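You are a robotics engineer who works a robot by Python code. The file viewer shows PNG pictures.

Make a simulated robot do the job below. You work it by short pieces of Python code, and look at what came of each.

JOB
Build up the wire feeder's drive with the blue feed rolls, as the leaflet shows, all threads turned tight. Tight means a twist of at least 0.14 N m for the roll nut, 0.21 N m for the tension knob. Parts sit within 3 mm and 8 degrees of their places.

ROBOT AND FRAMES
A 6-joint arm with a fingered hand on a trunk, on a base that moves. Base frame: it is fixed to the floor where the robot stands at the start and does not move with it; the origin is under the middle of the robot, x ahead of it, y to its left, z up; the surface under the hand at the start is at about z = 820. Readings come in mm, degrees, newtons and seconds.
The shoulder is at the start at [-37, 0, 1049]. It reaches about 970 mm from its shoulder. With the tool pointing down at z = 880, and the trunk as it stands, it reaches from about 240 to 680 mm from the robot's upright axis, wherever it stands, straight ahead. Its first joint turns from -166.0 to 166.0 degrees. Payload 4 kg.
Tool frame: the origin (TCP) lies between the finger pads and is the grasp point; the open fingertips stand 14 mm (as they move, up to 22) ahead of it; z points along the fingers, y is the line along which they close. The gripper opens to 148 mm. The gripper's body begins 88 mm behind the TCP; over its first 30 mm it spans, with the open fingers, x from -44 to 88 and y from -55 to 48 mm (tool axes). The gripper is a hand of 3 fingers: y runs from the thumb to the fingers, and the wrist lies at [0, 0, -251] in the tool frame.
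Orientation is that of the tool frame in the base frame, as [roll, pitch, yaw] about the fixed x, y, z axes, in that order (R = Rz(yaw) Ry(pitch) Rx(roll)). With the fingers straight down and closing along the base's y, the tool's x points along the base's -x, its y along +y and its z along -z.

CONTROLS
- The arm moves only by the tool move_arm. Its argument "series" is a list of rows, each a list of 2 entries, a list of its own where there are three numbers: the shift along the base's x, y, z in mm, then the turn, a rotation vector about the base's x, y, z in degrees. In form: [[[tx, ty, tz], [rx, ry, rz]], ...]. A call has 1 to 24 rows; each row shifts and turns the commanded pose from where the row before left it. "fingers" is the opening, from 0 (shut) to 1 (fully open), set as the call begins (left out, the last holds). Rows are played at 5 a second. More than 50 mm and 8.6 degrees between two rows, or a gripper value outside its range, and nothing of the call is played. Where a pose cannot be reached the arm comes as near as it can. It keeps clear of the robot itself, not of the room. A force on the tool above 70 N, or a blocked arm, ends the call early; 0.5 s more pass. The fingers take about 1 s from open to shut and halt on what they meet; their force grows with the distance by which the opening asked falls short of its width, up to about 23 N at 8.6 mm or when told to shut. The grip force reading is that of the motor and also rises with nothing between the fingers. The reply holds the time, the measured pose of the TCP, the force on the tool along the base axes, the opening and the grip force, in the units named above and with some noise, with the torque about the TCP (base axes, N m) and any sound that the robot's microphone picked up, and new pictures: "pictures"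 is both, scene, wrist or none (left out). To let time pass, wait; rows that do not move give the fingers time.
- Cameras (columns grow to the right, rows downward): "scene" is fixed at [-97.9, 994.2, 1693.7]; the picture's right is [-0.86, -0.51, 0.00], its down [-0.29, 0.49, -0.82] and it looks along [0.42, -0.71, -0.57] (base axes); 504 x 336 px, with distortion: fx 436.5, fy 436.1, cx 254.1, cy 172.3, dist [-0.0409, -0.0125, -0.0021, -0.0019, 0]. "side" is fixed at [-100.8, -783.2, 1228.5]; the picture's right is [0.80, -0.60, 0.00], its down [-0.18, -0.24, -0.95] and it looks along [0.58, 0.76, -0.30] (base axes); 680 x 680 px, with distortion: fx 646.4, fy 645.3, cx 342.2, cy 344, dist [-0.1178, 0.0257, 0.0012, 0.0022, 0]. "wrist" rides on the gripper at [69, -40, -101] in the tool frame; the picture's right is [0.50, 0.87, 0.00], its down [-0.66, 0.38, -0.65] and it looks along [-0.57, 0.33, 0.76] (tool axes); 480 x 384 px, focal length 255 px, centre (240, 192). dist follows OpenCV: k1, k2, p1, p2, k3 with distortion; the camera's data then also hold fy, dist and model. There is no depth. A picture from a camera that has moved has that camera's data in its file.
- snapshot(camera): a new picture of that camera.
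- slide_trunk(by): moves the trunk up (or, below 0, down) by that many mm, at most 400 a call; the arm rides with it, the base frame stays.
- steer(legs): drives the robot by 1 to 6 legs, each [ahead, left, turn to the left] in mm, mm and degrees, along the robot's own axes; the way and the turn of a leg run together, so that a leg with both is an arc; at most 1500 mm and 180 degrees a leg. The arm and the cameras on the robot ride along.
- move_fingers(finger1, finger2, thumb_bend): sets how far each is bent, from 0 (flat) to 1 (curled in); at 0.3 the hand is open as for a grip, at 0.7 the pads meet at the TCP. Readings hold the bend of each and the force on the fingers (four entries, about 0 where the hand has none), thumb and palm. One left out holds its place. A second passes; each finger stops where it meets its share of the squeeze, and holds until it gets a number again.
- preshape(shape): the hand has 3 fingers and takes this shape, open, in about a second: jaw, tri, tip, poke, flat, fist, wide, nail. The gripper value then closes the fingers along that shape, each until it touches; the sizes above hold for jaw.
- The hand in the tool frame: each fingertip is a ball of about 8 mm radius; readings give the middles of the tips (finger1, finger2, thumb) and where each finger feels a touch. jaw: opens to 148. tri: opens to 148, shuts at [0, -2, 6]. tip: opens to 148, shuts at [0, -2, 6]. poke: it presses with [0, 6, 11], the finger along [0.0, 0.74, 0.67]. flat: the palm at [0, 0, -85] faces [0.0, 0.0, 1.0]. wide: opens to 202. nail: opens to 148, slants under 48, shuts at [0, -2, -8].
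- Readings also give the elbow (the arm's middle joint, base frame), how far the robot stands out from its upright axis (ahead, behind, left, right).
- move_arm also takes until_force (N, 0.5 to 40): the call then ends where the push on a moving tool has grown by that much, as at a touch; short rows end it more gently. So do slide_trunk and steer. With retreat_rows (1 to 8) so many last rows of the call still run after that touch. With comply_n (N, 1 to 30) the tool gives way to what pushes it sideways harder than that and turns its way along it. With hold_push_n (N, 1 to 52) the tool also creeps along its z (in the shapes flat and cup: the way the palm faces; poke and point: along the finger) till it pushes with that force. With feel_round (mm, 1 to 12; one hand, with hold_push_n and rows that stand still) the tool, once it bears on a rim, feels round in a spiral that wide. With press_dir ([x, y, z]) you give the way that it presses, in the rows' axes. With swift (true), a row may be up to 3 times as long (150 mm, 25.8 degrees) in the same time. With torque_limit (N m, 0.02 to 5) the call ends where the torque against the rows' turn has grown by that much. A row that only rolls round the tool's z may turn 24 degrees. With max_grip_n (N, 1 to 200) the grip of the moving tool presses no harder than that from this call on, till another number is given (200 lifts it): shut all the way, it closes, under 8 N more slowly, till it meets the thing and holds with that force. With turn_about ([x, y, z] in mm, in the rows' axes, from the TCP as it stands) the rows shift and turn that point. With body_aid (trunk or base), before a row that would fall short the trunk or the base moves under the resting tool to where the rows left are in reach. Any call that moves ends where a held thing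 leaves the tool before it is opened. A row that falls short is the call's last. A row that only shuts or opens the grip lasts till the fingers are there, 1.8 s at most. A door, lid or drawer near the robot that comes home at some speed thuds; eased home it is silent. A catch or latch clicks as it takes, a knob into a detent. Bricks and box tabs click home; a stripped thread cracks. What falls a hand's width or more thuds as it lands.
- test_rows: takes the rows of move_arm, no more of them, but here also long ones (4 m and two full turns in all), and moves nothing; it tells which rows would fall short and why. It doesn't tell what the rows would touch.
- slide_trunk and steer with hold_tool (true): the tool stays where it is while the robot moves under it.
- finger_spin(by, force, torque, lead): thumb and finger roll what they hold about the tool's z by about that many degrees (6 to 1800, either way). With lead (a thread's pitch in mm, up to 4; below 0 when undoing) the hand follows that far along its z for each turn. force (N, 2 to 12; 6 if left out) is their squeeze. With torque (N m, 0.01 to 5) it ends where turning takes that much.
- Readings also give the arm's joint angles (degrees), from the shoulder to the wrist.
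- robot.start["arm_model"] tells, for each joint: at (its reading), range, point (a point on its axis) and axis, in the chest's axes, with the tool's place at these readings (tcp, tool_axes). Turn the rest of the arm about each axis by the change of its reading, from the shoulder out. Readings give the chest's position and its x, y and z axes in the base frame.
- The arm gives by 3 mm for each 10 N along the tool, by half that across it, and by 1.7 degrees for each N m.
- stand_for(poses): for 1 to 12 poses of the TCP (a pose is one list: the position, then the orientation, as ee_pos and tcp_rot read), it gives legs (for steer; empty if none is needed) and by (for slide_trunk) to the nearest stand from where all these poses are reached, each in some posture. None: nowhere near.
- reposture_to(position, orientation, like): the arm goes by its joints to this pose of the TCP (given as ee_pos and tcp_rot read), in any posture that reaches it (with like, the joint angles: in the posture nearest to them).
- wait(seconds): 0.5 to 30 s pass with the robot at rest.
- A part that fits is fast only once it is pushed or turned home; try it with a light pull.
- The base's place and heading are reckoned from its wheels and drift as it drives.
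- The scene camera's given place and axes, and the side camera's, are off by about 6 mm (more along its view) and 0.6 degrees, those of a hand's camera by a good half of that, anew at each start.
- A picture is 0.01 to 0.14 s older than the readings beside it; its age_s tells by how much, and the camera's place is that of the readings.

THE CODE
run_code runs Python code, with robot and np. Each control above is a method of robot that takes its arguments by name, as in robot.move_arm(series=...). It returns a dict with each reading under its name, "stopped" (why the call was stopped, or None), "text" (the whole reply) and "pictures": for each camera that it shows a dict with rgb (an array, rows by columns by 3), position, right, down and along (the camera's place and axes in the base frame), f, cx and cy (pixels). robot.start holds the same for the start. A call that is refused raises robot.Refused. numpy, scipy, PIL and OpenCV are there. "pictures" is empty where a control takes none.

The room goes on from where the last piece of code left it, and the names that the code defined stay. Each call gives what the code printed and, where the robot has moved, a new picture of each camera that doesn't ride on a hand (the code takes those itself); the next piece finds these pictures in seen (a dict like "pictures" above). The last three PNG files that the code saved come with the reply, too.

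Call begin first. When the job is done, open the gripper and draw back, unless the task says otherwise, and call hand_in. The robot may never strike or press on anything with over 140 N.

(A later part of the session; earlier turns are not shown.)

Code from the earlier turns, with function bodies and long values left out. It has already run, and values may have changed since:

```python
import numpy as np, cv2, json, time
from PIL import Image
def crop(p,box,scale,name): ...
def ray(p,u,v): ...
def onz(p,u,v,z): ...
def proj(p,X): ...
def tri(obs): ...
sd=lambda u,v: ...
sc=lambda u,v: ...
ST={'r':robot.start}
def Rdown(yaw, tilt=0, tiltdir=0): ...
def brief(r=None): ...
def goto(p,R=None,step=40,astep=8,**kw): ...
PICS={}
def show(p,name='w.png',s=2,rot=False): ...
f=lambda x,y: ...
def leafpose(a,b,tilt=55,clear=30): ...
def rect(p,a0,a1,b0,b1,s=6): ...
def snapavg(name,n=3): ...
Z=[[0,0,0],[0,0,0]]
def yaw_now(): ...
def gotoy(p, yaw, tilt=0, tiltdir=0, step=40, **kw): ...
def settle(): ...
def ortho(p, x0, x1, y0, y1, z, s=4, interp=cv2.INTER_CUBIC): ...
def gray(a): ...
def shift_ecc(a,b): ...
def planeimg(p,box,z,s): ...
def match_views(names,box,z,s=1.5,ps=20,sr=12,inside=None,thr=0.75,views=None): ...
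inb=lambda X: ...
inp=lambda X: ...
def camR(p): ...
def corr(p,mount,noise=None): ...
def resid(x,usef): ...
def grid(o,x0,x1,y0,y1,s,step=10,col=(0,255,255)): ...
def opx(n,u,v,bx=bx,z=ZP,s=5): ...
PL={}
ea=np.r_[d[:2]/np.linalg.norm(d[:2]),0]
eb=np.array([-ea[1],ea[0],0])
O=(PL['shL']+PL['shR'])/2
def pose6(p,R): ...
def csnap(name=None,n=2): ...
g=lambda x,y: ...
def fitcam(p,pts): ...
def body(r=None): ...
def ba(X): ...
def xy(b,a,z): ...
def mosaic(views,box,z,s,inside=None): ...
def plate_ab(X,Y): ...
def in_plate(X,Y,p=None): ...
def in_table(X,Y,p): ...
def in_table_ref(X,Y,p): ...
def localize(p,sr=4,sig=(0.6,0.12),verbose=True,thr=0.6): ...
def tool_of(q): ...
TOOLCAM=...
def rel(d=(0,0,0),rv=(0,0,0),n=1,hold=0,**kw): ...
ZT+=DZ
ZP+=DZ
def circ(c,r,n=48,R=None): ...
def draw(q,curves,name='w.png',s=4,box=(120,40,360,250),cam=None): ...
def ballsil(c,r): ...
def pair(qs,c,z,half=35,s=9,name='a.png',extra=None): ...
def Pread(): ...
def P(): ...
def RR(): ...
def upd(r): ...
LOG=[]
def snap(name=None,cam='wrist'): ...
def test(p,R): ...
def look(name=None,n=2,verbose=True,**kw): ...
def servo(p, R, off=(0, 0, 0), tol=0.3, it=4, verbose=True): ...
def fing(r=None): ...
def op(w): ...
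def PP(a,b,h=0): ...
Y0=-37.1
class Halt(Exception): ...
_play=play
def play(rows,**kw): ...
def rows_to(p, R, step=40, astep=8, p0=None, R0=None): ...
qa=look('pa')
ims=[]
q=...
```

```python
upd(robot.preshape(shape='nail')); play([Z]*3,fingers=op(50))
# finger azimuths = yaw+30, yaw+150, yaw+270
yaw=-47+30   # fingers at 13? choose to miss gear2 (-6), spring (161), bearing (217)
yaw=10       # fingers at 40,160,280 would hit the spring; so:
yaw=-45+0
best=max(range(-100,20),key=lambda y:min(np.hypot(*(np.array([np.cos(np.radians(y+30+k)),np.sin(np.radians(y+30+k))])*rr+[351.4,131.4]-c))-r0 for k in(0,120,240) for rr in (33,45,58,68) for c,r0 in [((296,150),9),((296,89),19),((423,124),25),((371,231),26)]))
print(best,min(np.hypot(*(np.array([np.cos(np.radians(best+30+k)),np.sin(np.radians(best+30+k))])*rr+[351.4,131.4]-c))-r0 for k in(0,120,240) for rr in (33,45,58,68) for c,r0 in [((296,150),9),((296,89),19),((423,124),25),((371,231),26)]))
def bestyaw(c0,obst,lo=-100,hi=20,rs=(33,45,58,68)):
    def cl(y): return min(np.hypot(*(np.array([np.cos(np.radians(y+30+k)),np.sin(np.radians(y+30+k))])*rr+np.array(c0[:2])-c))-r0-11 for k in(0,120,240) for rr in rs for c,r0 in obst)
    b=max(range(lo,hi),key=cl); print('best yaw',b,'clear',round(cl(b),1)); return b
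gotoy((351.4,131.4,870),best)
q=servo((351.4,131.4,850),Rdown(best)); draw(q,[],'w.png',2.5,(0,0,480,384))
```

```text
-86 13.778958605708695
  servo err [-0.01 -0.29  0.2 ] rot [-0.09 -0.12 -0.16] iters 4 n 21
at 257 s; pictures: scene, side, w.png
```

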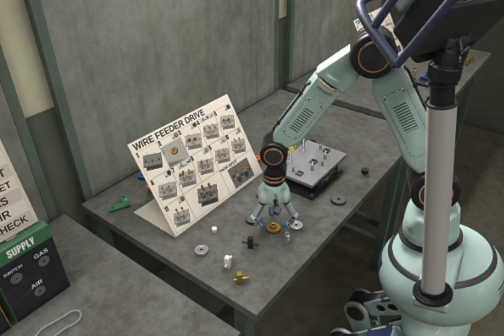

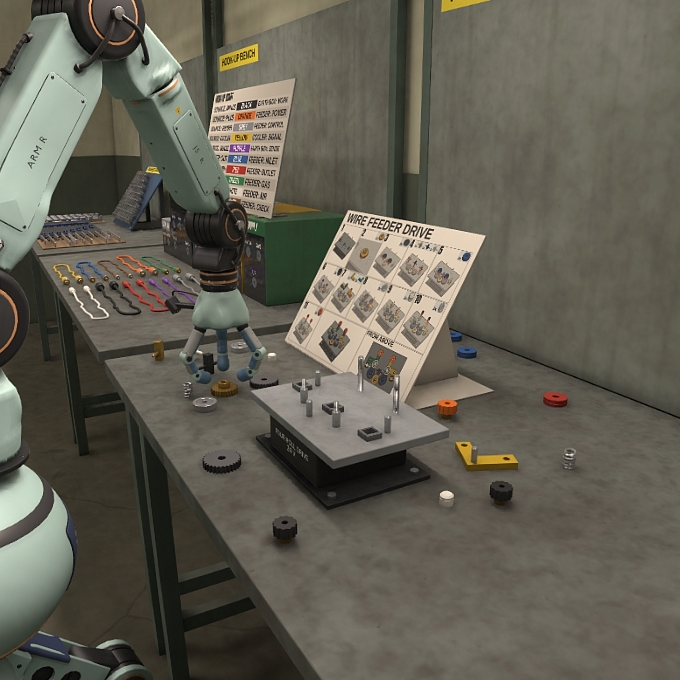

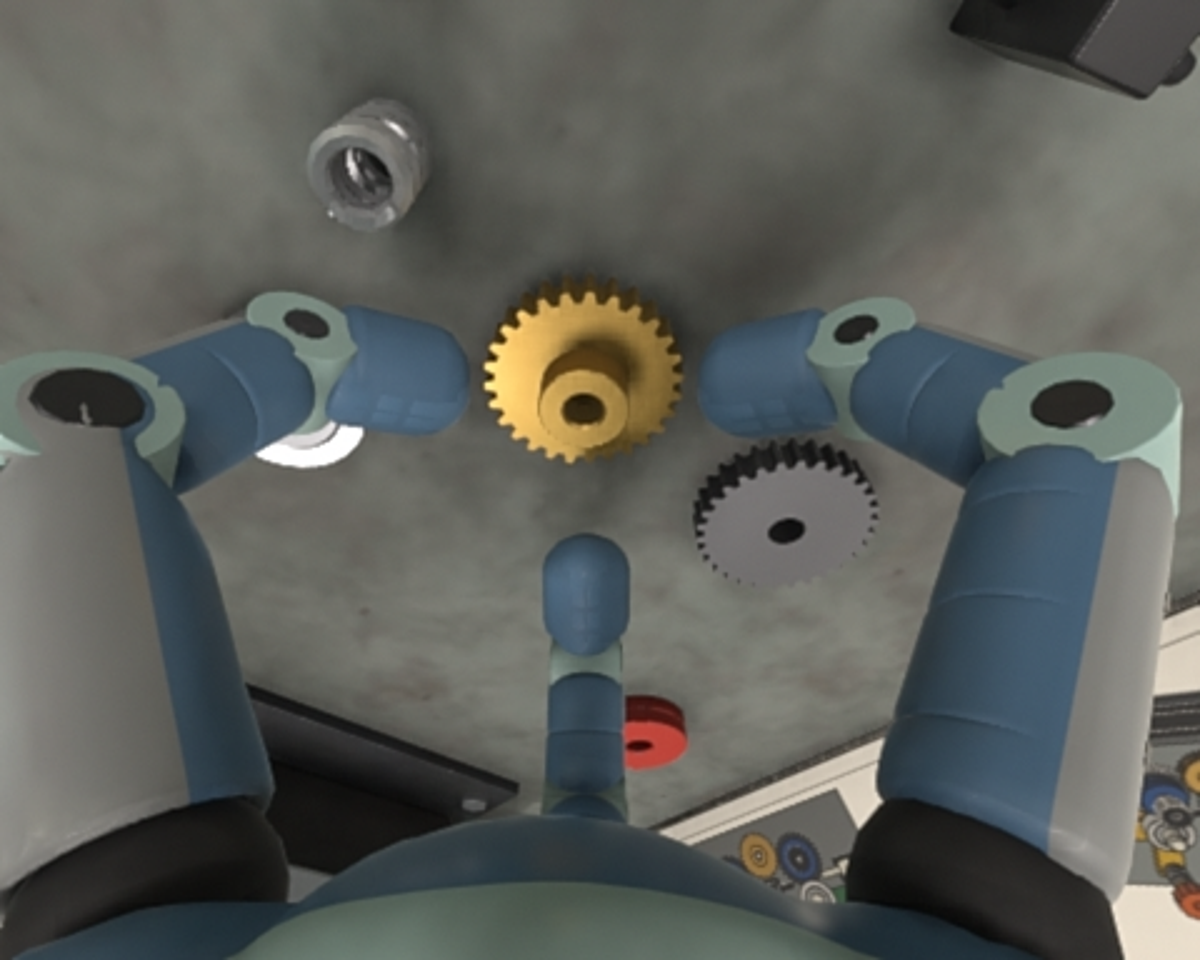

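```python
rel((0,0,-20),n=4); r=rel((0,0,-13),n=10,until_force=2); fing(); q=look()
r=play([Z]*8,fingers=0.0,max_grip_n=8,hold_push_n=2); fing(); q1=look()
r=rel((0,0,8),n=3,hold=2); fing(); q2=look()
def held_shift(qa,qb,box):
    a=gray(qa['rgb'])[box[1]:box[3],box[0]:box[2]];b=gray(qb['rgb'])[box[1]:box[3],box[0]:box[2]]
    s,cc=shift_ecc(a,b); print('  held shift px',s,round(cc,3))
for k in range(3):
    play([[[0,0,0],[0,0,0]],[[10,0,0],[0,0,0]],[[-10,0,0],[0,0,0]],[[0,8,0],[0,0,0]],[[0,-8,0],[0,0,0]],Z]); upd(robot.wait(seconds=2))
    q3=csnap(); held_shift(q2,q3,(205,160,260,205))
fing()
i1=draw(q2,[],None,3);i2=draw(q3,[circ((0,0,-10),22.7),circ((0,0,-19),9.5),circ((0,0,-19),4.6)],None,3,cam=TOOLCAM)
Image.fromarray(np.hstack([i1,i2])).save('a.png')
```

```text
STOPPED stopped in row 8: the force on the tool changed by as much as was asked; the commanded pose now lies on the row's line, as far along as the tool got
  width 49.9 grip 0.1 ff [0.0, 0.0, 0.0, 0.1, 0.5, 0.1] tips [[28.3, 17.3, -6.6], [-29.0, 16.5, -7.1], [-0.2, -33.1, -7.2]] touch [None, None, [-2.5, -28.9, 1.8]] F [-0.2, -0.2, 1.3] T [0.01, 0.01, 0.0]
  tool [351.48 131.42 821.92] lean [-0.17  0.18] yaw -85.9 n 12  read [351.2 131.7 820.3]
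  width 36.8 grip 7.7 ff [7.3, 7.1, 0.0, 0.0, 6.6, 0.0] tips [[23.0, 12.2, -8.2], [-21.4, 12.5, -7.7], [-0.3, -27.4, -7.3]] touch [[18.2, 10.8, -7.6], [-17.2, 9.6, -7.7], [-0.6, -20.8, -8.0]] F [0.54, 0.32, 2.33] T [0.01, 0.03, -0.01]
  tool [351.34 131.6  820.32] lean [-0.1   0.08] yaw -85.86 n 9  read [350.8 131.3 819.8]
  width 36.3 grip 8.4 ff [6.7, 6.6, 0.0, 0.0, 6.3, 0.1] tips [[23.0, 12.2, -8.2], [-21.4, 12.5, -7.7], [-0.3, -27.4, -7.3]] touch [[18.1, 10.3, -8.0], [-16.8, 9.8, -7.5], [-0.3, -21.2, -8.5]] F [0.28, 0.06, -1.16] T [-0.01, 0.0, 0.01]
  tool [351.05 131.23 827.63] lean [-0.18  0.09] yaw -85.89 n 12  read [350.6 131.2 827.3]
  held shift px [-0.01 -0.06] 1.0
  held shift px [-0.02 -0.06] 1.0
  held shift px [-0.04 -0.04] 0.999
  width 36.2 grip 8.0 ff [6.7, 6.7, 0.1, 0.0, 6.5, 0.0] tips [[23.0, 12.2, -8.2], [-21.4, 12.5, -7.7], [-0.3, -27.4, -7.3]] touch [[18.4, 10.5, -8.2], [-17.2, 10.0, -7.6], [0.3, -21.8, -8.3]] F [-0.01, -0.14, -1.21] T [0.01, -0.01, 0.01]
at 275 s; pictures: scene, side, a.png
```

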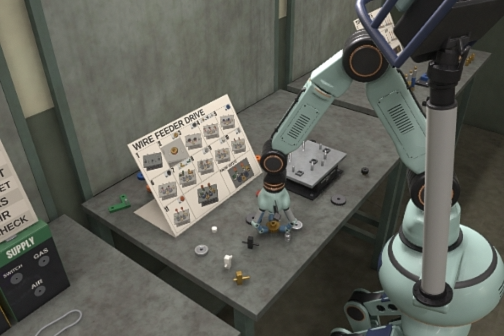

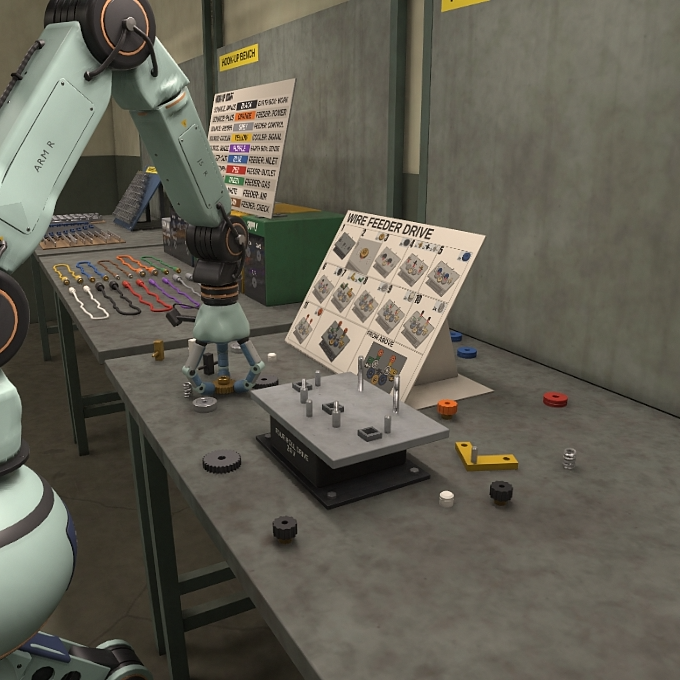

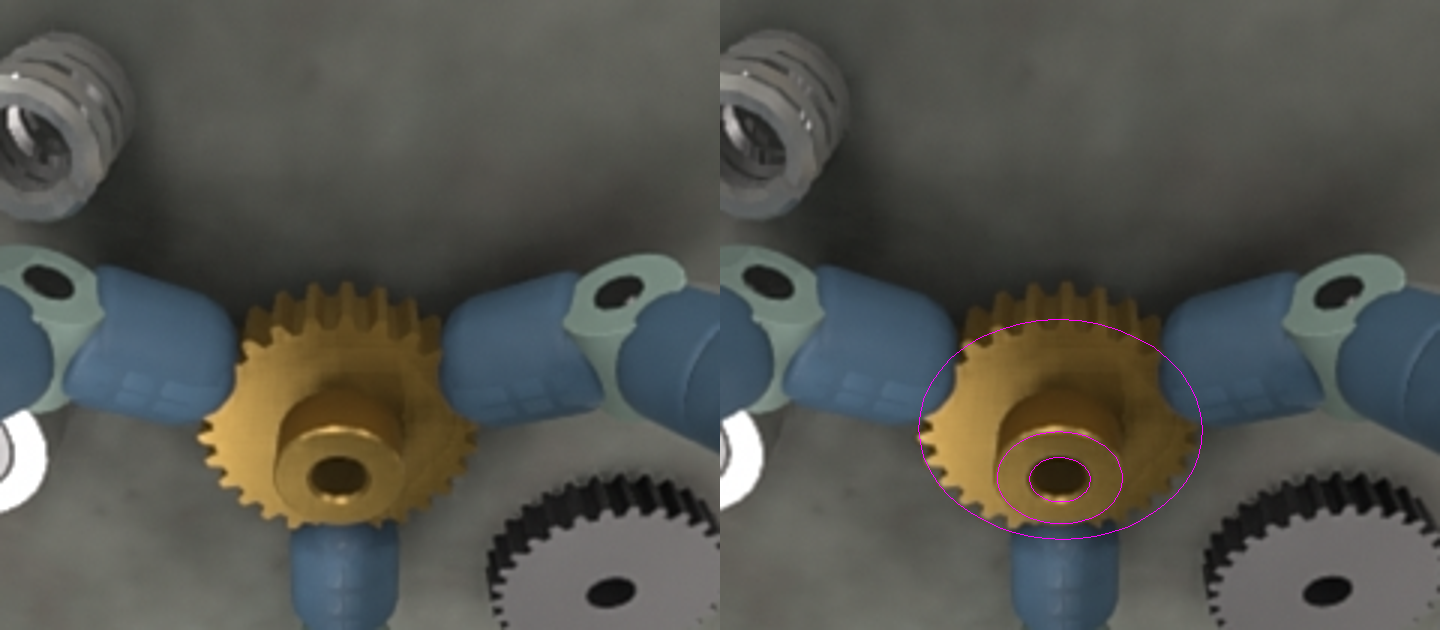

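```python
gotoy(np.r_[P()[:2],900],-86,step=15); gotoy((340,100,955),Y0,step=20); held_shift(q2,csnap(),(205,160,260,205))
gotoy(np.r_[PL['pin'][:2],950],Y0,step=25); q3=csnap(); held_shift(q2,q3,(205,160,260,205))
gotoy(np.r_[PL['pin'][:2],920],Y0,step=15)
q=servo(np.r_[PL['pin'][:2],PL['pin'][2]+4],Rdown(Y0),off=(0.2,-0.1,0))
draw(q,[circ(PL[k],3) for k in ['pin','shL','shR','postL','postR','pivL','pivR']],'a.png',2.5,(0,0,480,384))
r=rel((0,0,-17),n=12,until_force=3); fing(); q=look(); print(q['T'][2]-ZP); draw(q,[],'w.png')
```

```text
held shift px [-1.22 -0.44] 0.818
STOPPED stopped in row 7: the held thing left the tool; the commanded pose is now the measured one
Traceback (most recent call last):
  File "code43", line 3, in <module>
    gotoy(np.r_[PL['pin'][:2],950],Y0,step=25); q3=csnap(); held_shift(q2,q3,(205,160,260,205))
    ~~~~~^^^^^^^^^^^^^^^^^^^^^^^^^^^^^^^^^^^^^
  File "code13", line 15, in gotoy
    r=play(rows,**kw)
  File "code39", line 7, in play
    raise Halt(r['stopped'])
Halt: stopped in row 7: the held thing left the tool; the commanded pose is now the measured one
at 281 s; pictures: scene, side
```

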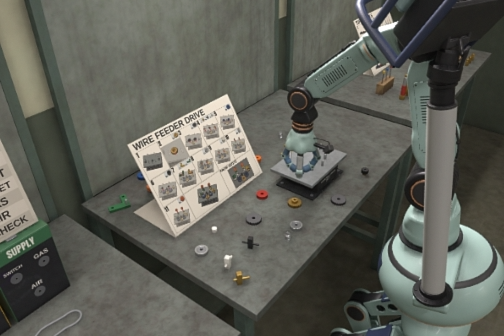

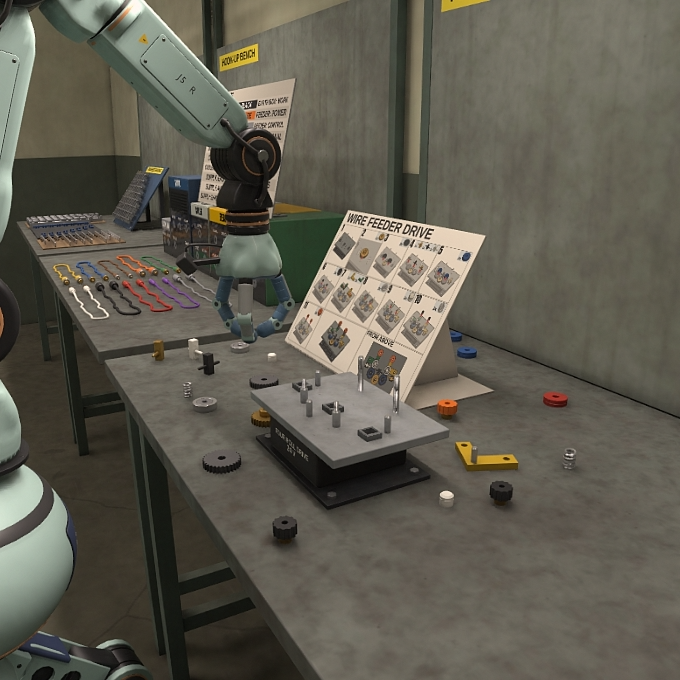

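```python
for t in LOG[-4:]:
    print('\n'.join(l for l in t.split('\n') if l.split(':')[0] not in ('elbow','trunk travel left (down, up)','stands out','chest axes','robot x, y, heading'))); print('--')
i=[k for k,t in enumerate(LOG) if 'thud' in t][0]
for t in LOG[i-1:i+1]:
    print('\n'.join(l for l in t.split('\n') if l.split(':')[0] not in ('elbow','trunk travel left (down, up)','stands out','chest axes','robot x, y, heading'))); print('--')
Image.fromarray(np.hstack([draw(q2,[],None,3),draw(PICS['_'],[],None,3)])).save('a.png')
```

```text
t: 273.0
ee_pos: [350.2, 131.6, 826.9]
tcp_rot: [-179.9, -0.2, 94.1]
wrist_force: [-0.4, -0.7, -1.1]
ft_torque: [0.02, 0.01, -0.02]
gripper_width: 36.2
grip_force: 7.8
shape: nail
bend: [0.65, 0.65, 0.53]
finger forces: [6.8, 6.7, 0.0, 0.0, 6.4, 0.1]
fingertips: [[23.0, 12.2, -8.2], [-21.4, 12.5, -7.7], [-0.3, -27.4, -7.3]]
touch: [[17.9, 10.7, -7.1], [-17.6, 9.4, -7.7], [0.0, -20.9, -8.1]]
joint angles: [-19.2, 18.0, 0.0, 123.0, -6.5, 29.4, 20.4]
joints allow a turn about the tool's z of: [150.0, -190.0]
chest position: [-67.5, -0.0, 1053.1]
--
t: 276.8
ee_pos: [350.2, 131.8, 899.7]
tcp_rot: [-179.9, -0.2, 94.1]
wrist_force: [-0.4, -0.7, -2.4]
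ft_torque: [-0.03, 0.0, 0.0]
gripper_width: 36.2
grip_force: 8.6
shape: nail
bend: [0.65, 0.65, 0.53]
finger forces: [7.2, 7.4, 0.0, 0.0, 7.6, 0.0]
fingertips: [[21.8, 12.8, -8.6], [-21.4, 12.5, -7.7], [-0.3, -27.4, -7.3]]
touch: [[18.1, 9.7, -7.5], [-18.2, 8.3, -7.7], [0.3, -21.9, -8.3]]
joint angles: [-19.9, 9.2, 0.0, 120.8, -5.1, 40.4, 19.4]
joints allow a turn about the tool's z of: [150.0, -190.0]
chest position: [-67.6, -0.2, 1053.1]
--
t: 279.0
ee_pos: [340.3, 101.1, 956.8]
tcp_rot: [179.8, 0.4, 142.6]
wrist_force: [0.0, 1.1, -0.3]
ft_torque: [0.02, 0.0, 0.05]
gripper_width: 35.9
grip_force: 7.4
shape: nail
bend: [0.65, 0.65, 0.53]
finger forces: [7.4, 7.4, 0.1, 0.0, 7.1, 0.0]
fingertips: [[22.4, 12.7, -7.7], [-21.4, 12.5, -7.7], [-0.3, -27.4, -7.3]]
touch: [[18.1, 9.7, -7.8], [-16.8, 9.5, -8.0], [-1.3, -21.6, -7.8]]
joint angles: [-16.5, 0.7, 0.0, 121.3, -4.2, 47.9, -33.7]
joints allow a turn about the tool's z of: [200.0, -140.0]
chest position: [-67.5, -0.1, 1053.1]
--
t: 280.8
ee_pos: [335.0, -0.5, 953.6]
tcp_rot: [179.7, 0.3, 142.6]
wrist_force: [0.5, 0.2, 0.6]
ft_torque: [-0.01, 0.0, 0.04]
gripper_width: 17.0
grip_force: 0.0
shape: nail
bend: [0.71, 0.72, 0.58]
finger forces: [0.1, 0.0, 0.0, 0.1, 0.1, 0.0]
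fingertips: [[13.7, 8.5, -8.2], [-13.0, 7.3, -8.2], [-0.4, -17.4, -8.4]]
joint angles: [0.3, -2.0, 0.0, 124.9, 0.3, 46.4, -53.2]
joints allow a turn about the tool's z of: [220.0, -120.0]
chest position: [-67.7, -0.0, 1053.1]
stopped in row 7: the held thing left the tool; the commanded pose is now the measured one
--
t: 192.2
ee_pos: [288.2, 234.9, 998.6]
tcp_rot: [179.9, -0.3, 143.0]
wrist_force: [0.2, -1.2, -1.6]
ft_torque: [0.0, 0.01, 0.01]
gripper_width: 18.5
grip_force: 11.8
shape: tip
bend: [0.67, 0.68, 0.65]
finger forces: [9.0, 8.2, 0.0, 0.0, 9.0, 0.0]
fingertips: [[12.9, 8.3, 5.5], [-11.2, 6.9, 5.2], [-0.3, -15.1, 4.6]]
touch: [[9.7, 3.8, 4.7], [-9.2, 3.1, 4.4], [-0.2, -9.5, 7.0]]
joint angles: [-39.4, 0.6, 0.0, 115.5, -7.5, 56.1, -9.8]
joints allow a turn about the tool's z of: [180.0, -160.0]
chest position: [-67.4, 0.8, 1053.1]
--
t: 193.1
ee_pos: [294.7, 177.0, 998.9]
tcp_rot: [179.8, -0.5, 143.0]
wrist_force: [0.6, -0.1, 0.1]
ft_torque: [-0.02, 0.0, -0.01]
gripper_width: 4.6
grip_force: 0.0
shape: tip
bend: [0.69, 0.69, 0.69]
finger forces: [0.0, 0.1, 0.0, 0.0, 0.0, 0.0]
fingertips: [[9.3, 5.0, 6.4], [-7.5, 4.7, 5.7], [-0.5, -10.9, 6.2]]
joint angles: [-30.6, -4.0, 0.0, 120.0, -5.7, 55.1, -19.5]
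joints allow a turn about the tool's z of: [190.0, -150.0]
chest position: [-66.6, 1.7, 1054.7]
heard: thud
stopped in row 3: the held thing left the tool; the commanded pose is now the measured one
--
at 281 s; pictures: a.png
```

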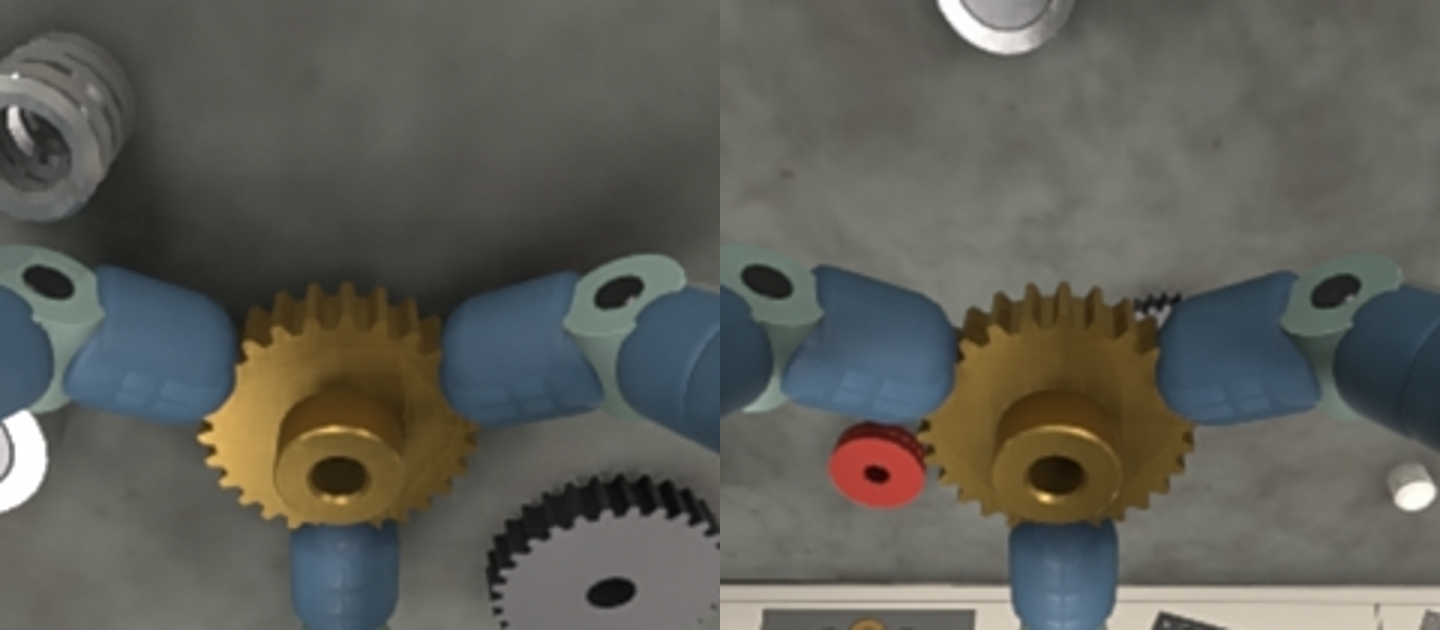

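```python
play([Z]*3,fingers=op(90)); gotoy((335,25,950),Y0); settle(); qa=look('pa')
show(qa,'w.png',2,rot=True)
pk=pair([qa],(335,10),ZT+10,half=70,s=6)
```

```text
tool [334.01  24.07 951.1 ] lean [-0.01 -0.17] yaw -36.75 n 60  read [333.2  25.9 949.9]
at 284 s; pictures: scene, side, w.png, a.png
```

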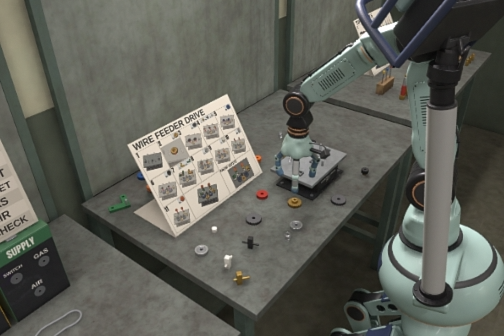

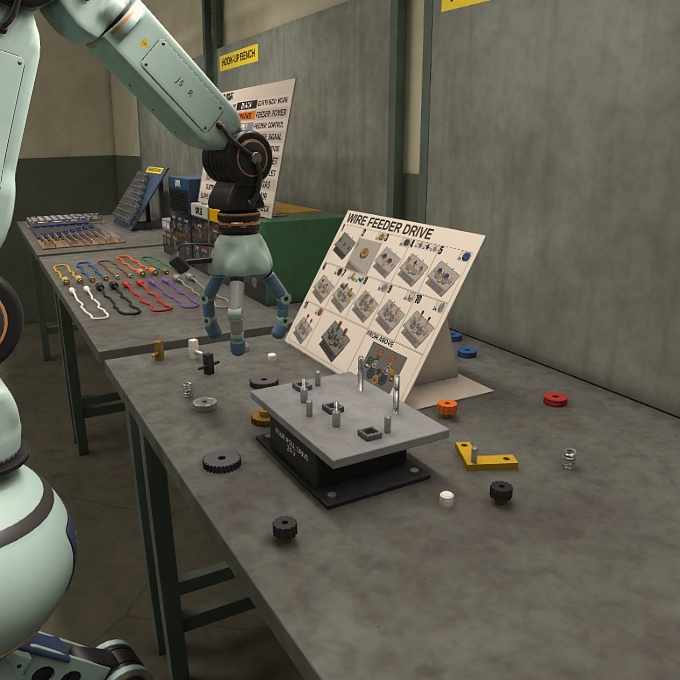

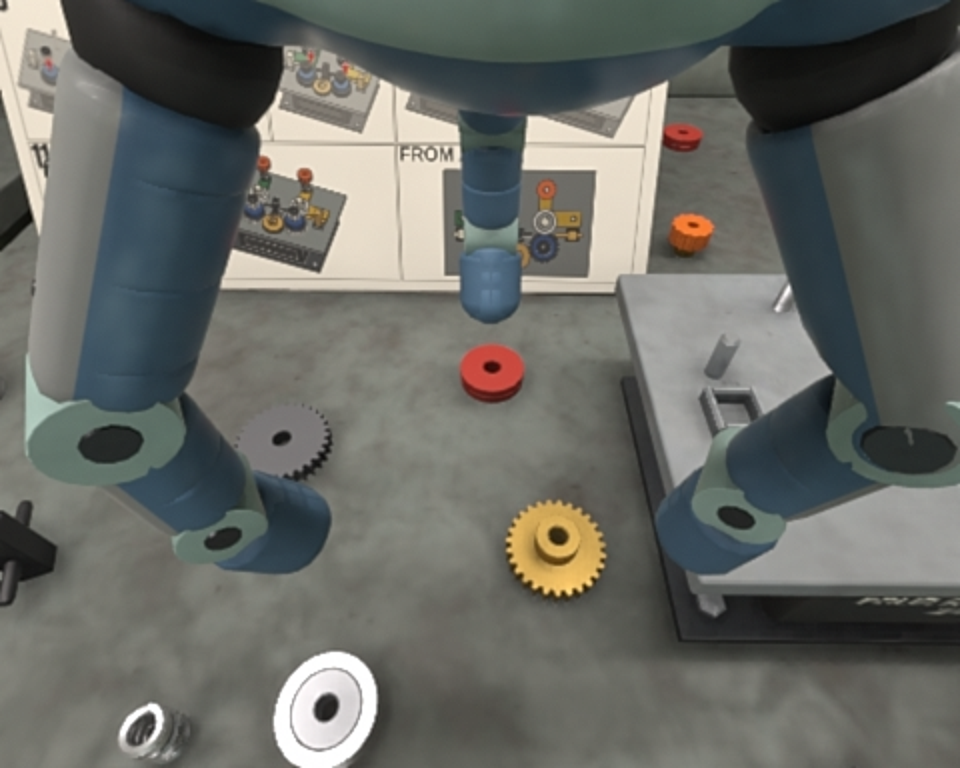

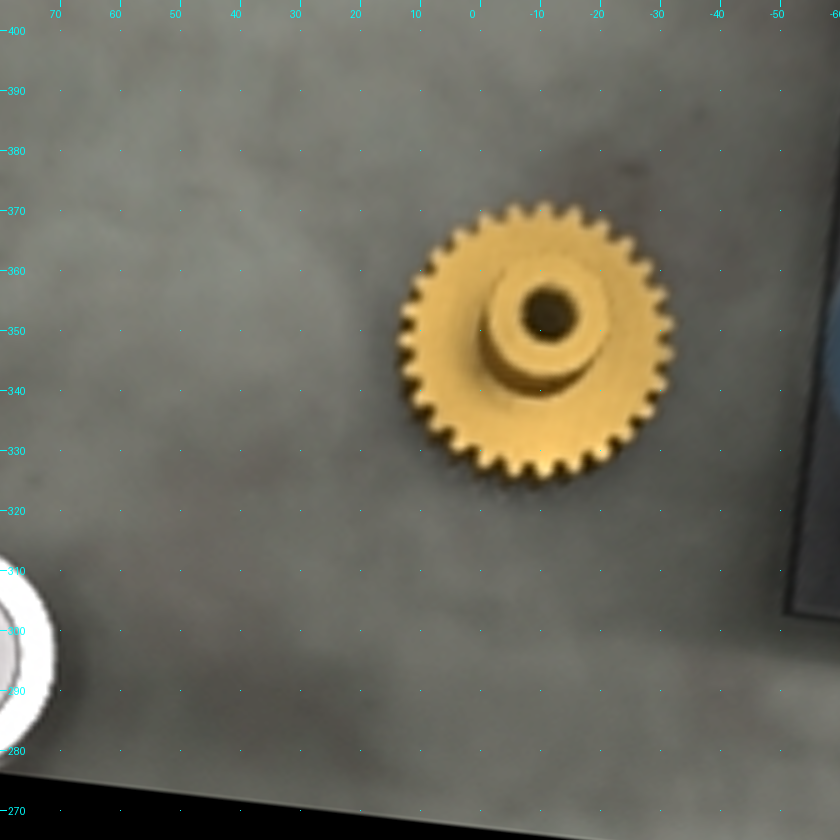

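```python
gotoy((335,60,960),Y0)
FP=[]
for sh,w in [('tip',5),('tip',30),('tip',55),('nail',20),('nail',45),('tip',100)]:
    if sh!=ST['r']['shape']: upd(robot.preshape(shape=sh))
    r=play([Z]*4,fingers=op(w)); FP.append((sh,w,r['fingertips'],snap()['rgb']))
ims=[np.array(Image.fromarray(f[3][90:250,230:480]).resize((750,480),Image.BICUBIC)) for f in FP]
Image.fromarray(np.vstack([np.hstack(ims[0:2]),np.hstack(ims[2:4]),np.hstack(ims[4:6])])).save('a.png')
for f in FP: print(f[:3])
```

```text
('tip', 5, [[7.9, 5.0, 6.1], [-9.8, 5.2, 5.6], [0.1, -10.1, 5.7]])
('tip', 30, [[20.4, 11.6, 6.7], [-20.5, 10.8, 5.9], [0.4, -22.8, 6.1]])
('tip', 55, [[30.7, 17.8, 6.9], [-30.8, 17.0, 6.3], [-0.3, -35.1, 5.3]])
('nail', 20, [[14.8, 9.6, -7.7], [-14.0, 9.1, -8.1], [-0.5, -19.2, -7.8]])
('nail', 45, [[25.7, 14.7, -7.5], [-26.2, 14.4, -7.6], [0.2, -30.1, -8.3]])
('tip', 100, [[49.8, 28.8, 6.0], [-49.8, 28.9, 5.7], [0.5, -57.9, 5.9]])
at 300 s; pictures: scene, side, a.png
```

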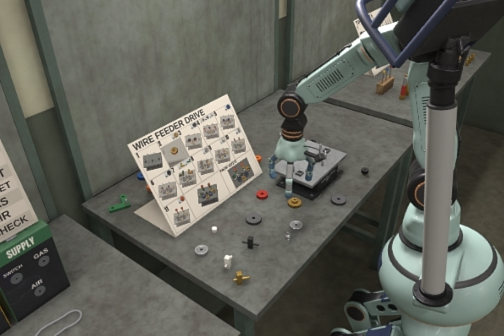

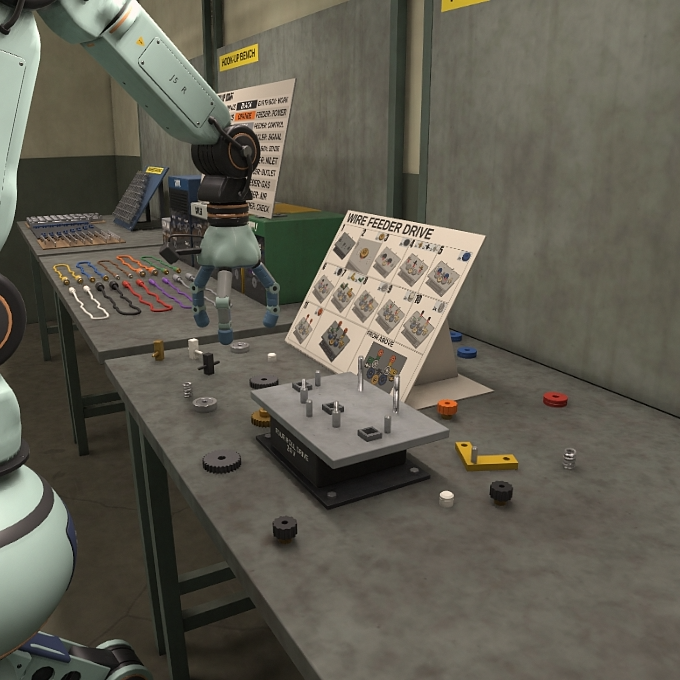

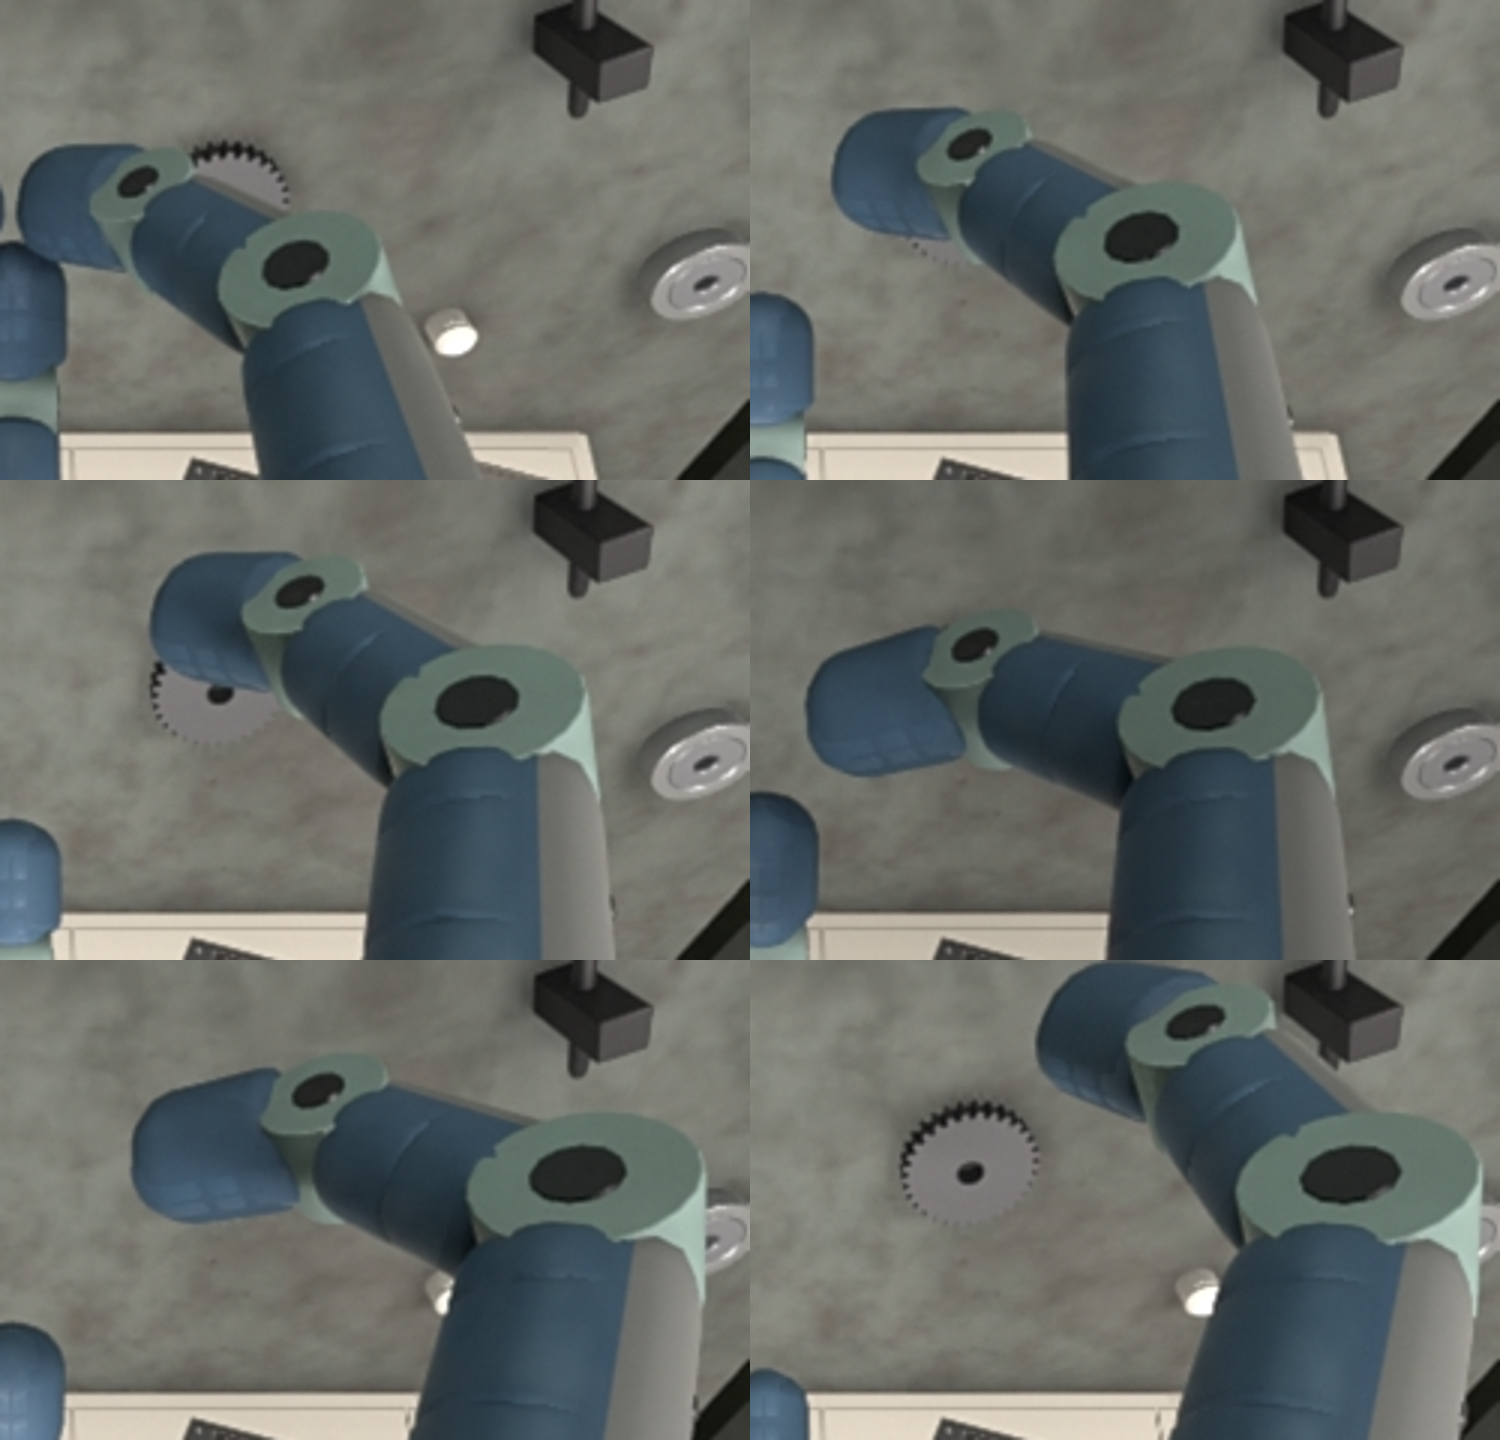

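```python
cl=[((139,182),(296,264)),((970-750,144),(1142-750,237)),((300,592-480),(477,702-480)),((976-750,645-480),(1213-750,704-480)),((319,1091-960),(577,1174-960)),((1196-750,1023-960),(1350-750,1174-960))]
er=np.array([np.cos(np.radians(30)),np.sin(np.radians(30)),0]); et=np.array([er[1],-er[0],0])
FM={}
for f,c in zip(FP,cl):
    out=[]
    for (u,v),wd in zip(c,(11,12)):
        o,w=ray(TOOLCAM,230+u/3,90+v/3); X=o+w*(wd-o@et)/(w@et); out.append((X@er,X[2]))
    tip=np.mean([[np.hypot(*t[:2]),t[2]] for t in f[2]],0)
    out=np.array([tip]+out); FM[f[0],f[1]]=out
    print(f[:2],out.ravel(),np.linalg.norm(np.diff(out,axis=0),axis=1),np.degrees(np.arctan2(*(out[1]-out[0])*[1,-1])))
```

```text
('tip', 5) [ 10.18   5.8   27.14 -13.92  41.65 -42.9 ] [26.01 32.41] 40.69008543162894
('tip', 30) [ 23.15   6.23  38.91 -13.96  50.72 -44.49] [25.62 32.73] 37.97938138708707
('tip', 55) [ 35.26   6.17  49.4  -15.2   57.52 -46.87] [25.63 32.69] 33.50280007983142
('nail', 20) [ 17.85  -7.87  38.67 -19.18  56.48 -46.44] [23.69 32.56] 61.48638095570171
('nail', 45) [ 29.87  -7.8   50.16 -20.95  64.11 -50.45] [24.18 32.63] 57.065245053537105
('tip', 100) [ 57.67   5.87  65.68 -19.05  65.39 -51.4 ] [26.17 32.35] 17.824682442686598
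at 300 s; pictures: none, as the robot has not moved
```

```python
def fchain(shape,w):
    ks=sorted(k[1] for k in FM if k[0]==shape); A=np.array([FM[shape,k] for k in ks])
    if shape=='nail' and w>48:
        t=min(1,(w-48)/18.); return fchain('nail',48)*(1-t)+fchain('tip',66)*t if w<66 else fchain('tip',w)
    i=int(np.clip(np.searchsorted(ks,w)-1,0,len(ks)-2)); t=(w-ks[i])/(ks[i+1]-ks[i])
    return np.vstack([A[i]*(1-t)+A[i+1]*t,[37,-96]])
def hand_spheres(shape,w):
    ws=w if np.ndim(w) else [w]*3
    S_=[]
    for az,w in zip((30,150,270),ws):
        ch=fchain(shape,w); e=np.array([np.cos(np.radians(az)),np.sin(np.radians(az))])
        for (a,b,r0,r1) in [(0,1,8.6,11.5),(1,2,10.5,12),(2,3,12.5,12)]:
            for t in np.linspace(0,1,9):
                rz=ch[a]*(1-t)+ch[b]*t; S_.append([*(e*rz[0]),rz[1],r0+(r1-r0)*t])
    for az in range(0,360,20): S_.append([36*np.cos(np.radians(az)),36*np.sin(np.radians(az)),-100,13])
    S_.append([72,-40,-115,24])
    return np.array(S_)
def sd_obj(X,o):
    if o[0]=='c':
        _,c,r,z0,z1=o; d=np.c_[np.hypot(X[:,0]-c[0],X[:,1]-c[1])-r,np.abs(X[:,2]-(z0+z1)/2)-(z1-z0)/2]
    else:
        _,c,h,yaw,z0,z1=o; a=np.radians(yaw); D=X[:,:2]-np.array(c[:2])
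        d=np.c_[np.abs(D@[np.cos(a),np.sin(a)])-h[0],np.abs(D@[-np.sin(a),np.cos(a)])-h[1],np.abs(X[:,2]-(z0+z1)/2)-(z1-z0)/2]
    return np.linalg.norm(np.maximum(d,0),axis=1)+np.minimum(d.max(1),0)
def clear(p,R,shape,w,skip=(),top=3):
    Sp=hand_spheres(shape,w); X=np.array(p)+R.apply(Sp[:,:3])
    out=sorted((round(float((sd_obj(X,o)-Sp[:,3]).min()),1),k) for k,o in OB.items() if not any(k.startswith(s) for s in skip))
    return out[:top]
def scan(p,shape,w,skip=(),lo=-100,hi=21,st=3,tilt=0,tiltdir=0,show_=True):
    res=[(clear(p,Rdown(y,tilt,tiltdir),shape,w,skip,2),y) for y in range(lo,hi,st)]
    b=max(res,key=lambda r:r[0][0][0])
    if show_: print('best yaw',b[1],b[0],'| all',[(y,c[0][0]) for c,y in res[::3]])
    return b[1]
PY=-7.11
OB={'plate':('b',PP(0,34.5),(79.6,116.6),PY,ZP-10,ZP),'foot':('b',PP(0,34.5),(82,107),PY,ZT,ZT+5),'motor':('b',PP(0,34.5),(62,85),PY,ZT,ZP-10),
 'shL':('c',PL['shL'],4.5,ZP,ZP+33),'shR':('c',PL['shR'],4.5,ZP,ZP+33),'pin':('c',PL['pin'],3.6,ZP,ZP+22),
 'pivL':('c',PL['pivL'],3.6,ZP,ZP+22),'pivR':('c',PL['pivR'],3.6,ZP,ZP+22),'postL':('c',PL['postL'],3.5,ZP,ZP+50),'postR':('c',PL['postR'],3.5,ZP,ZP+50),
 'sockL':('b',PP(-87.8,19.3),(11,11),PY,ZP,ZP+7),'sockC':('b',PP(0,19.3),(11,11),PY,ZP,ZP+7),'sockR':('b',PP(87.8,19.3),(11,11),PY,ZP,ZP+7),
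 'red1':('c',(461,4.5),19.5,ZT,ZT+12),'red2':('c',(759,-224),19.5,ZT,ZT+12),'gear2':('c',(423.3,123.7),25,ZT,ZT+10),
 'bear1':('c',(295.8,89),19.5,ZT,ZT+11),'bear2':('c',(481.3,315.5),19.5,ZT,ZT+11),'spring1':('c',(295.5,150),8.5,ZT,ZT+27),'spring2':('c',(586,-368),8.5,ZT,ZT+27),
 'gblack':('b',(371,231),(25,7),14,ZT,ZT+36),'gwhite':('b',(387,322),(7,24),8,ZT,ZT+36),'gbrass':('b',(324,358),(24,7),45,ZT,ZT+36),'cap2':('c',(497,224),8.5,ZT,ZT+14),
 'knob1':('c',(574,-159),16,ZT,ZT+24),'nut2':('c',(449,-371),14,ZT,ZT+22),'cap1':('c',(394,-336),8.5,ZT,ZT+14),'nut1':('c',(212,-280),14,ZT,ZT+22),'gear1':('c',(232,-94),25,ZT,ZT+10)}
for sh,w,z,tilt in [('nail',48,ZT,0),('nail',38,ZT,0),('nail',26,ZT+10,0),('nail',26,ZT+10,8),('tip',26,ZT+25,0),('tip',5,ZT+19+15,0)]:
    print(sh,w,tilt,end=' '); scan((348.7,-9.8,z),sh,w,tilt=tilt,tiltdir=-97)
```

```text
nail 48 0 best yaw -64 [(-2.3, 'plate'), (13.5, 'foot')] | all [(-100, -14.7), (-91, -14.7), (-82, -14.4), (-73, -9.1), (-64, -2.3), (-55, -9.1), (-46, -14.7), (-37, -14.7), (-28, -14.7), (-19, -14.7), (-10, -14.7), (-1, -14.7), (8, -14.7), (17, -14.7)]
nail 38 0 best yaw -64 [(-1.4, 'plate'), (14.8, 'foot')] | all [(-100, -15.7), (-91, -15.7), (-82, -13.2), (-73, -7.8), (-64, -1.4), (-55, -9.7), (-46, -15.7), (-37, -15.7), (-28, -15.7), (-19, -15.7), (-10, -15.7), (-1, -15.7), (8, -15.7), (17, -15.7)]
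nail 26 0 best yaw -64 [(-1.4, 'plate'), (20.1, 'sockL')] | all [(-100, -15.7), (-91, -15.7), (-82, -14.4), (-73, -8.3), (-64, -1.4), (-55, -9.7), (-46, -14.8), (-37, -15.7), (-28, -15.7), (-19, -15.7), (-10, -15.7), (-1, -15.7), (8, -15.7), (17, -15.7)]
nail 26 8 best yaw -64 [(4.4, 'plate'), (26.9, 'sockL')] | all [(-100, -16.5), (-91, -15.3), (-82, -9.4), (-73, -2.5), (-64, 4.4), (-55, -4.6), (-46, -13.2), (-37, -16.3), (-28, -16.8), (-19, -17.2), (-10, -17.3), (-1, -17.3), (8, -17.1), (17, -16.7)]
tip 26 0 best yaw -67 [(0.2, 'plate'), (18.4, 'sockL')] | all [(-100, -16.6), (-91, -13.5), (-82, -10.0), (-73, -4.1), (-64, -1.4), (-55, -8.3), (-46, -13.5), (-37, -15.9), (-28, -16.6), (-19, -16.6), (-10, -16.6), (-1, -16.6), (8, -16.6), (17, -16.6)]
tip 5 0 best yaw -67 [(5.2, 'plate'), (21.8, 'sockL')] | all [(-100, -8.2), (-91, -5.9), (-82, -2.2), (-73, 2.0), (-64, 3.5), (-55, -1.0), (-46, -4.8), (-37, -7.7), (-28, -9.9), (-19, -11.6), (-10, -12.2), (-1, -12.2), (8, -11.1), (17, -9.1)]
at 300 s; pictures: none, as the robot has not moved
```

```python
play([Z]*4,fingers=op(7))
gotoy((348.7,-9.3,940),-67); q=servo((348.7,-9.3,915),Rdown(-67),tol=0.6)
rel((0,0,-52),n=9); r=rel((0,0,-14),n=10,until_force=3); fing(); print(P())
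r=play([[(-ea*3+eb*0.6).tolist(),[0,0,0]]]*16,hold_push_n=3); fing(); print(P())
rel((0,0,25),n=4); gotoy(np.r_[P()[:2],900],-67,fingers=op(80)); settle(); qa=look('pa')
pk=pair([qa],(360,35),ZT+10,half=40,s=10)
```

```text
servo err [-0.   -0.18 -0.42] rot [0.12 0.01 0.17] iters 4 n 24
STOPPED stopped in row 8: the force on the tool changed by as much as was asked; the commanded pose now lies on the row's line, as far along as the tool got
  width 6.9 grip 0.1 ff [0.8, 0.3, 0.0, 0.0, 0.1, 0.0] tips [[9.9, 6.1, 6.2], [-10.2, 5.9, 5.6], [-0.3, -12.3, 5.8]] touch [[8.4, 4.3, 13.6], None, None] F [-1.0, 0.3, 1.2] T [0.02, 0.01, 0.01]
[347.5  -9.2 855.1]
  width 6.6 grip 0.0 ff [0.0, 0.2, 0.0, 0.1, 3.9, 0.0] tips [[9.9, 6.1, 6.2], [-9.2, 4.7, 6.4], [-0.8, -10.9, 5.9]] touch [None, [-6.6, 6.0, 13.6], [0.3, -11.2, 13.5]] F [-0.7, -0.6, 3.4] T [-0.01, 0.03, 0.0]
[363.7  37.5 853.7]
  tool [364.53  36.55 900.02] lean [-0.27 -0.39] yaw -67.13 n 13  read [364.1  37.  899. ]
at 317 s; pictures: scene, side, a.png
```

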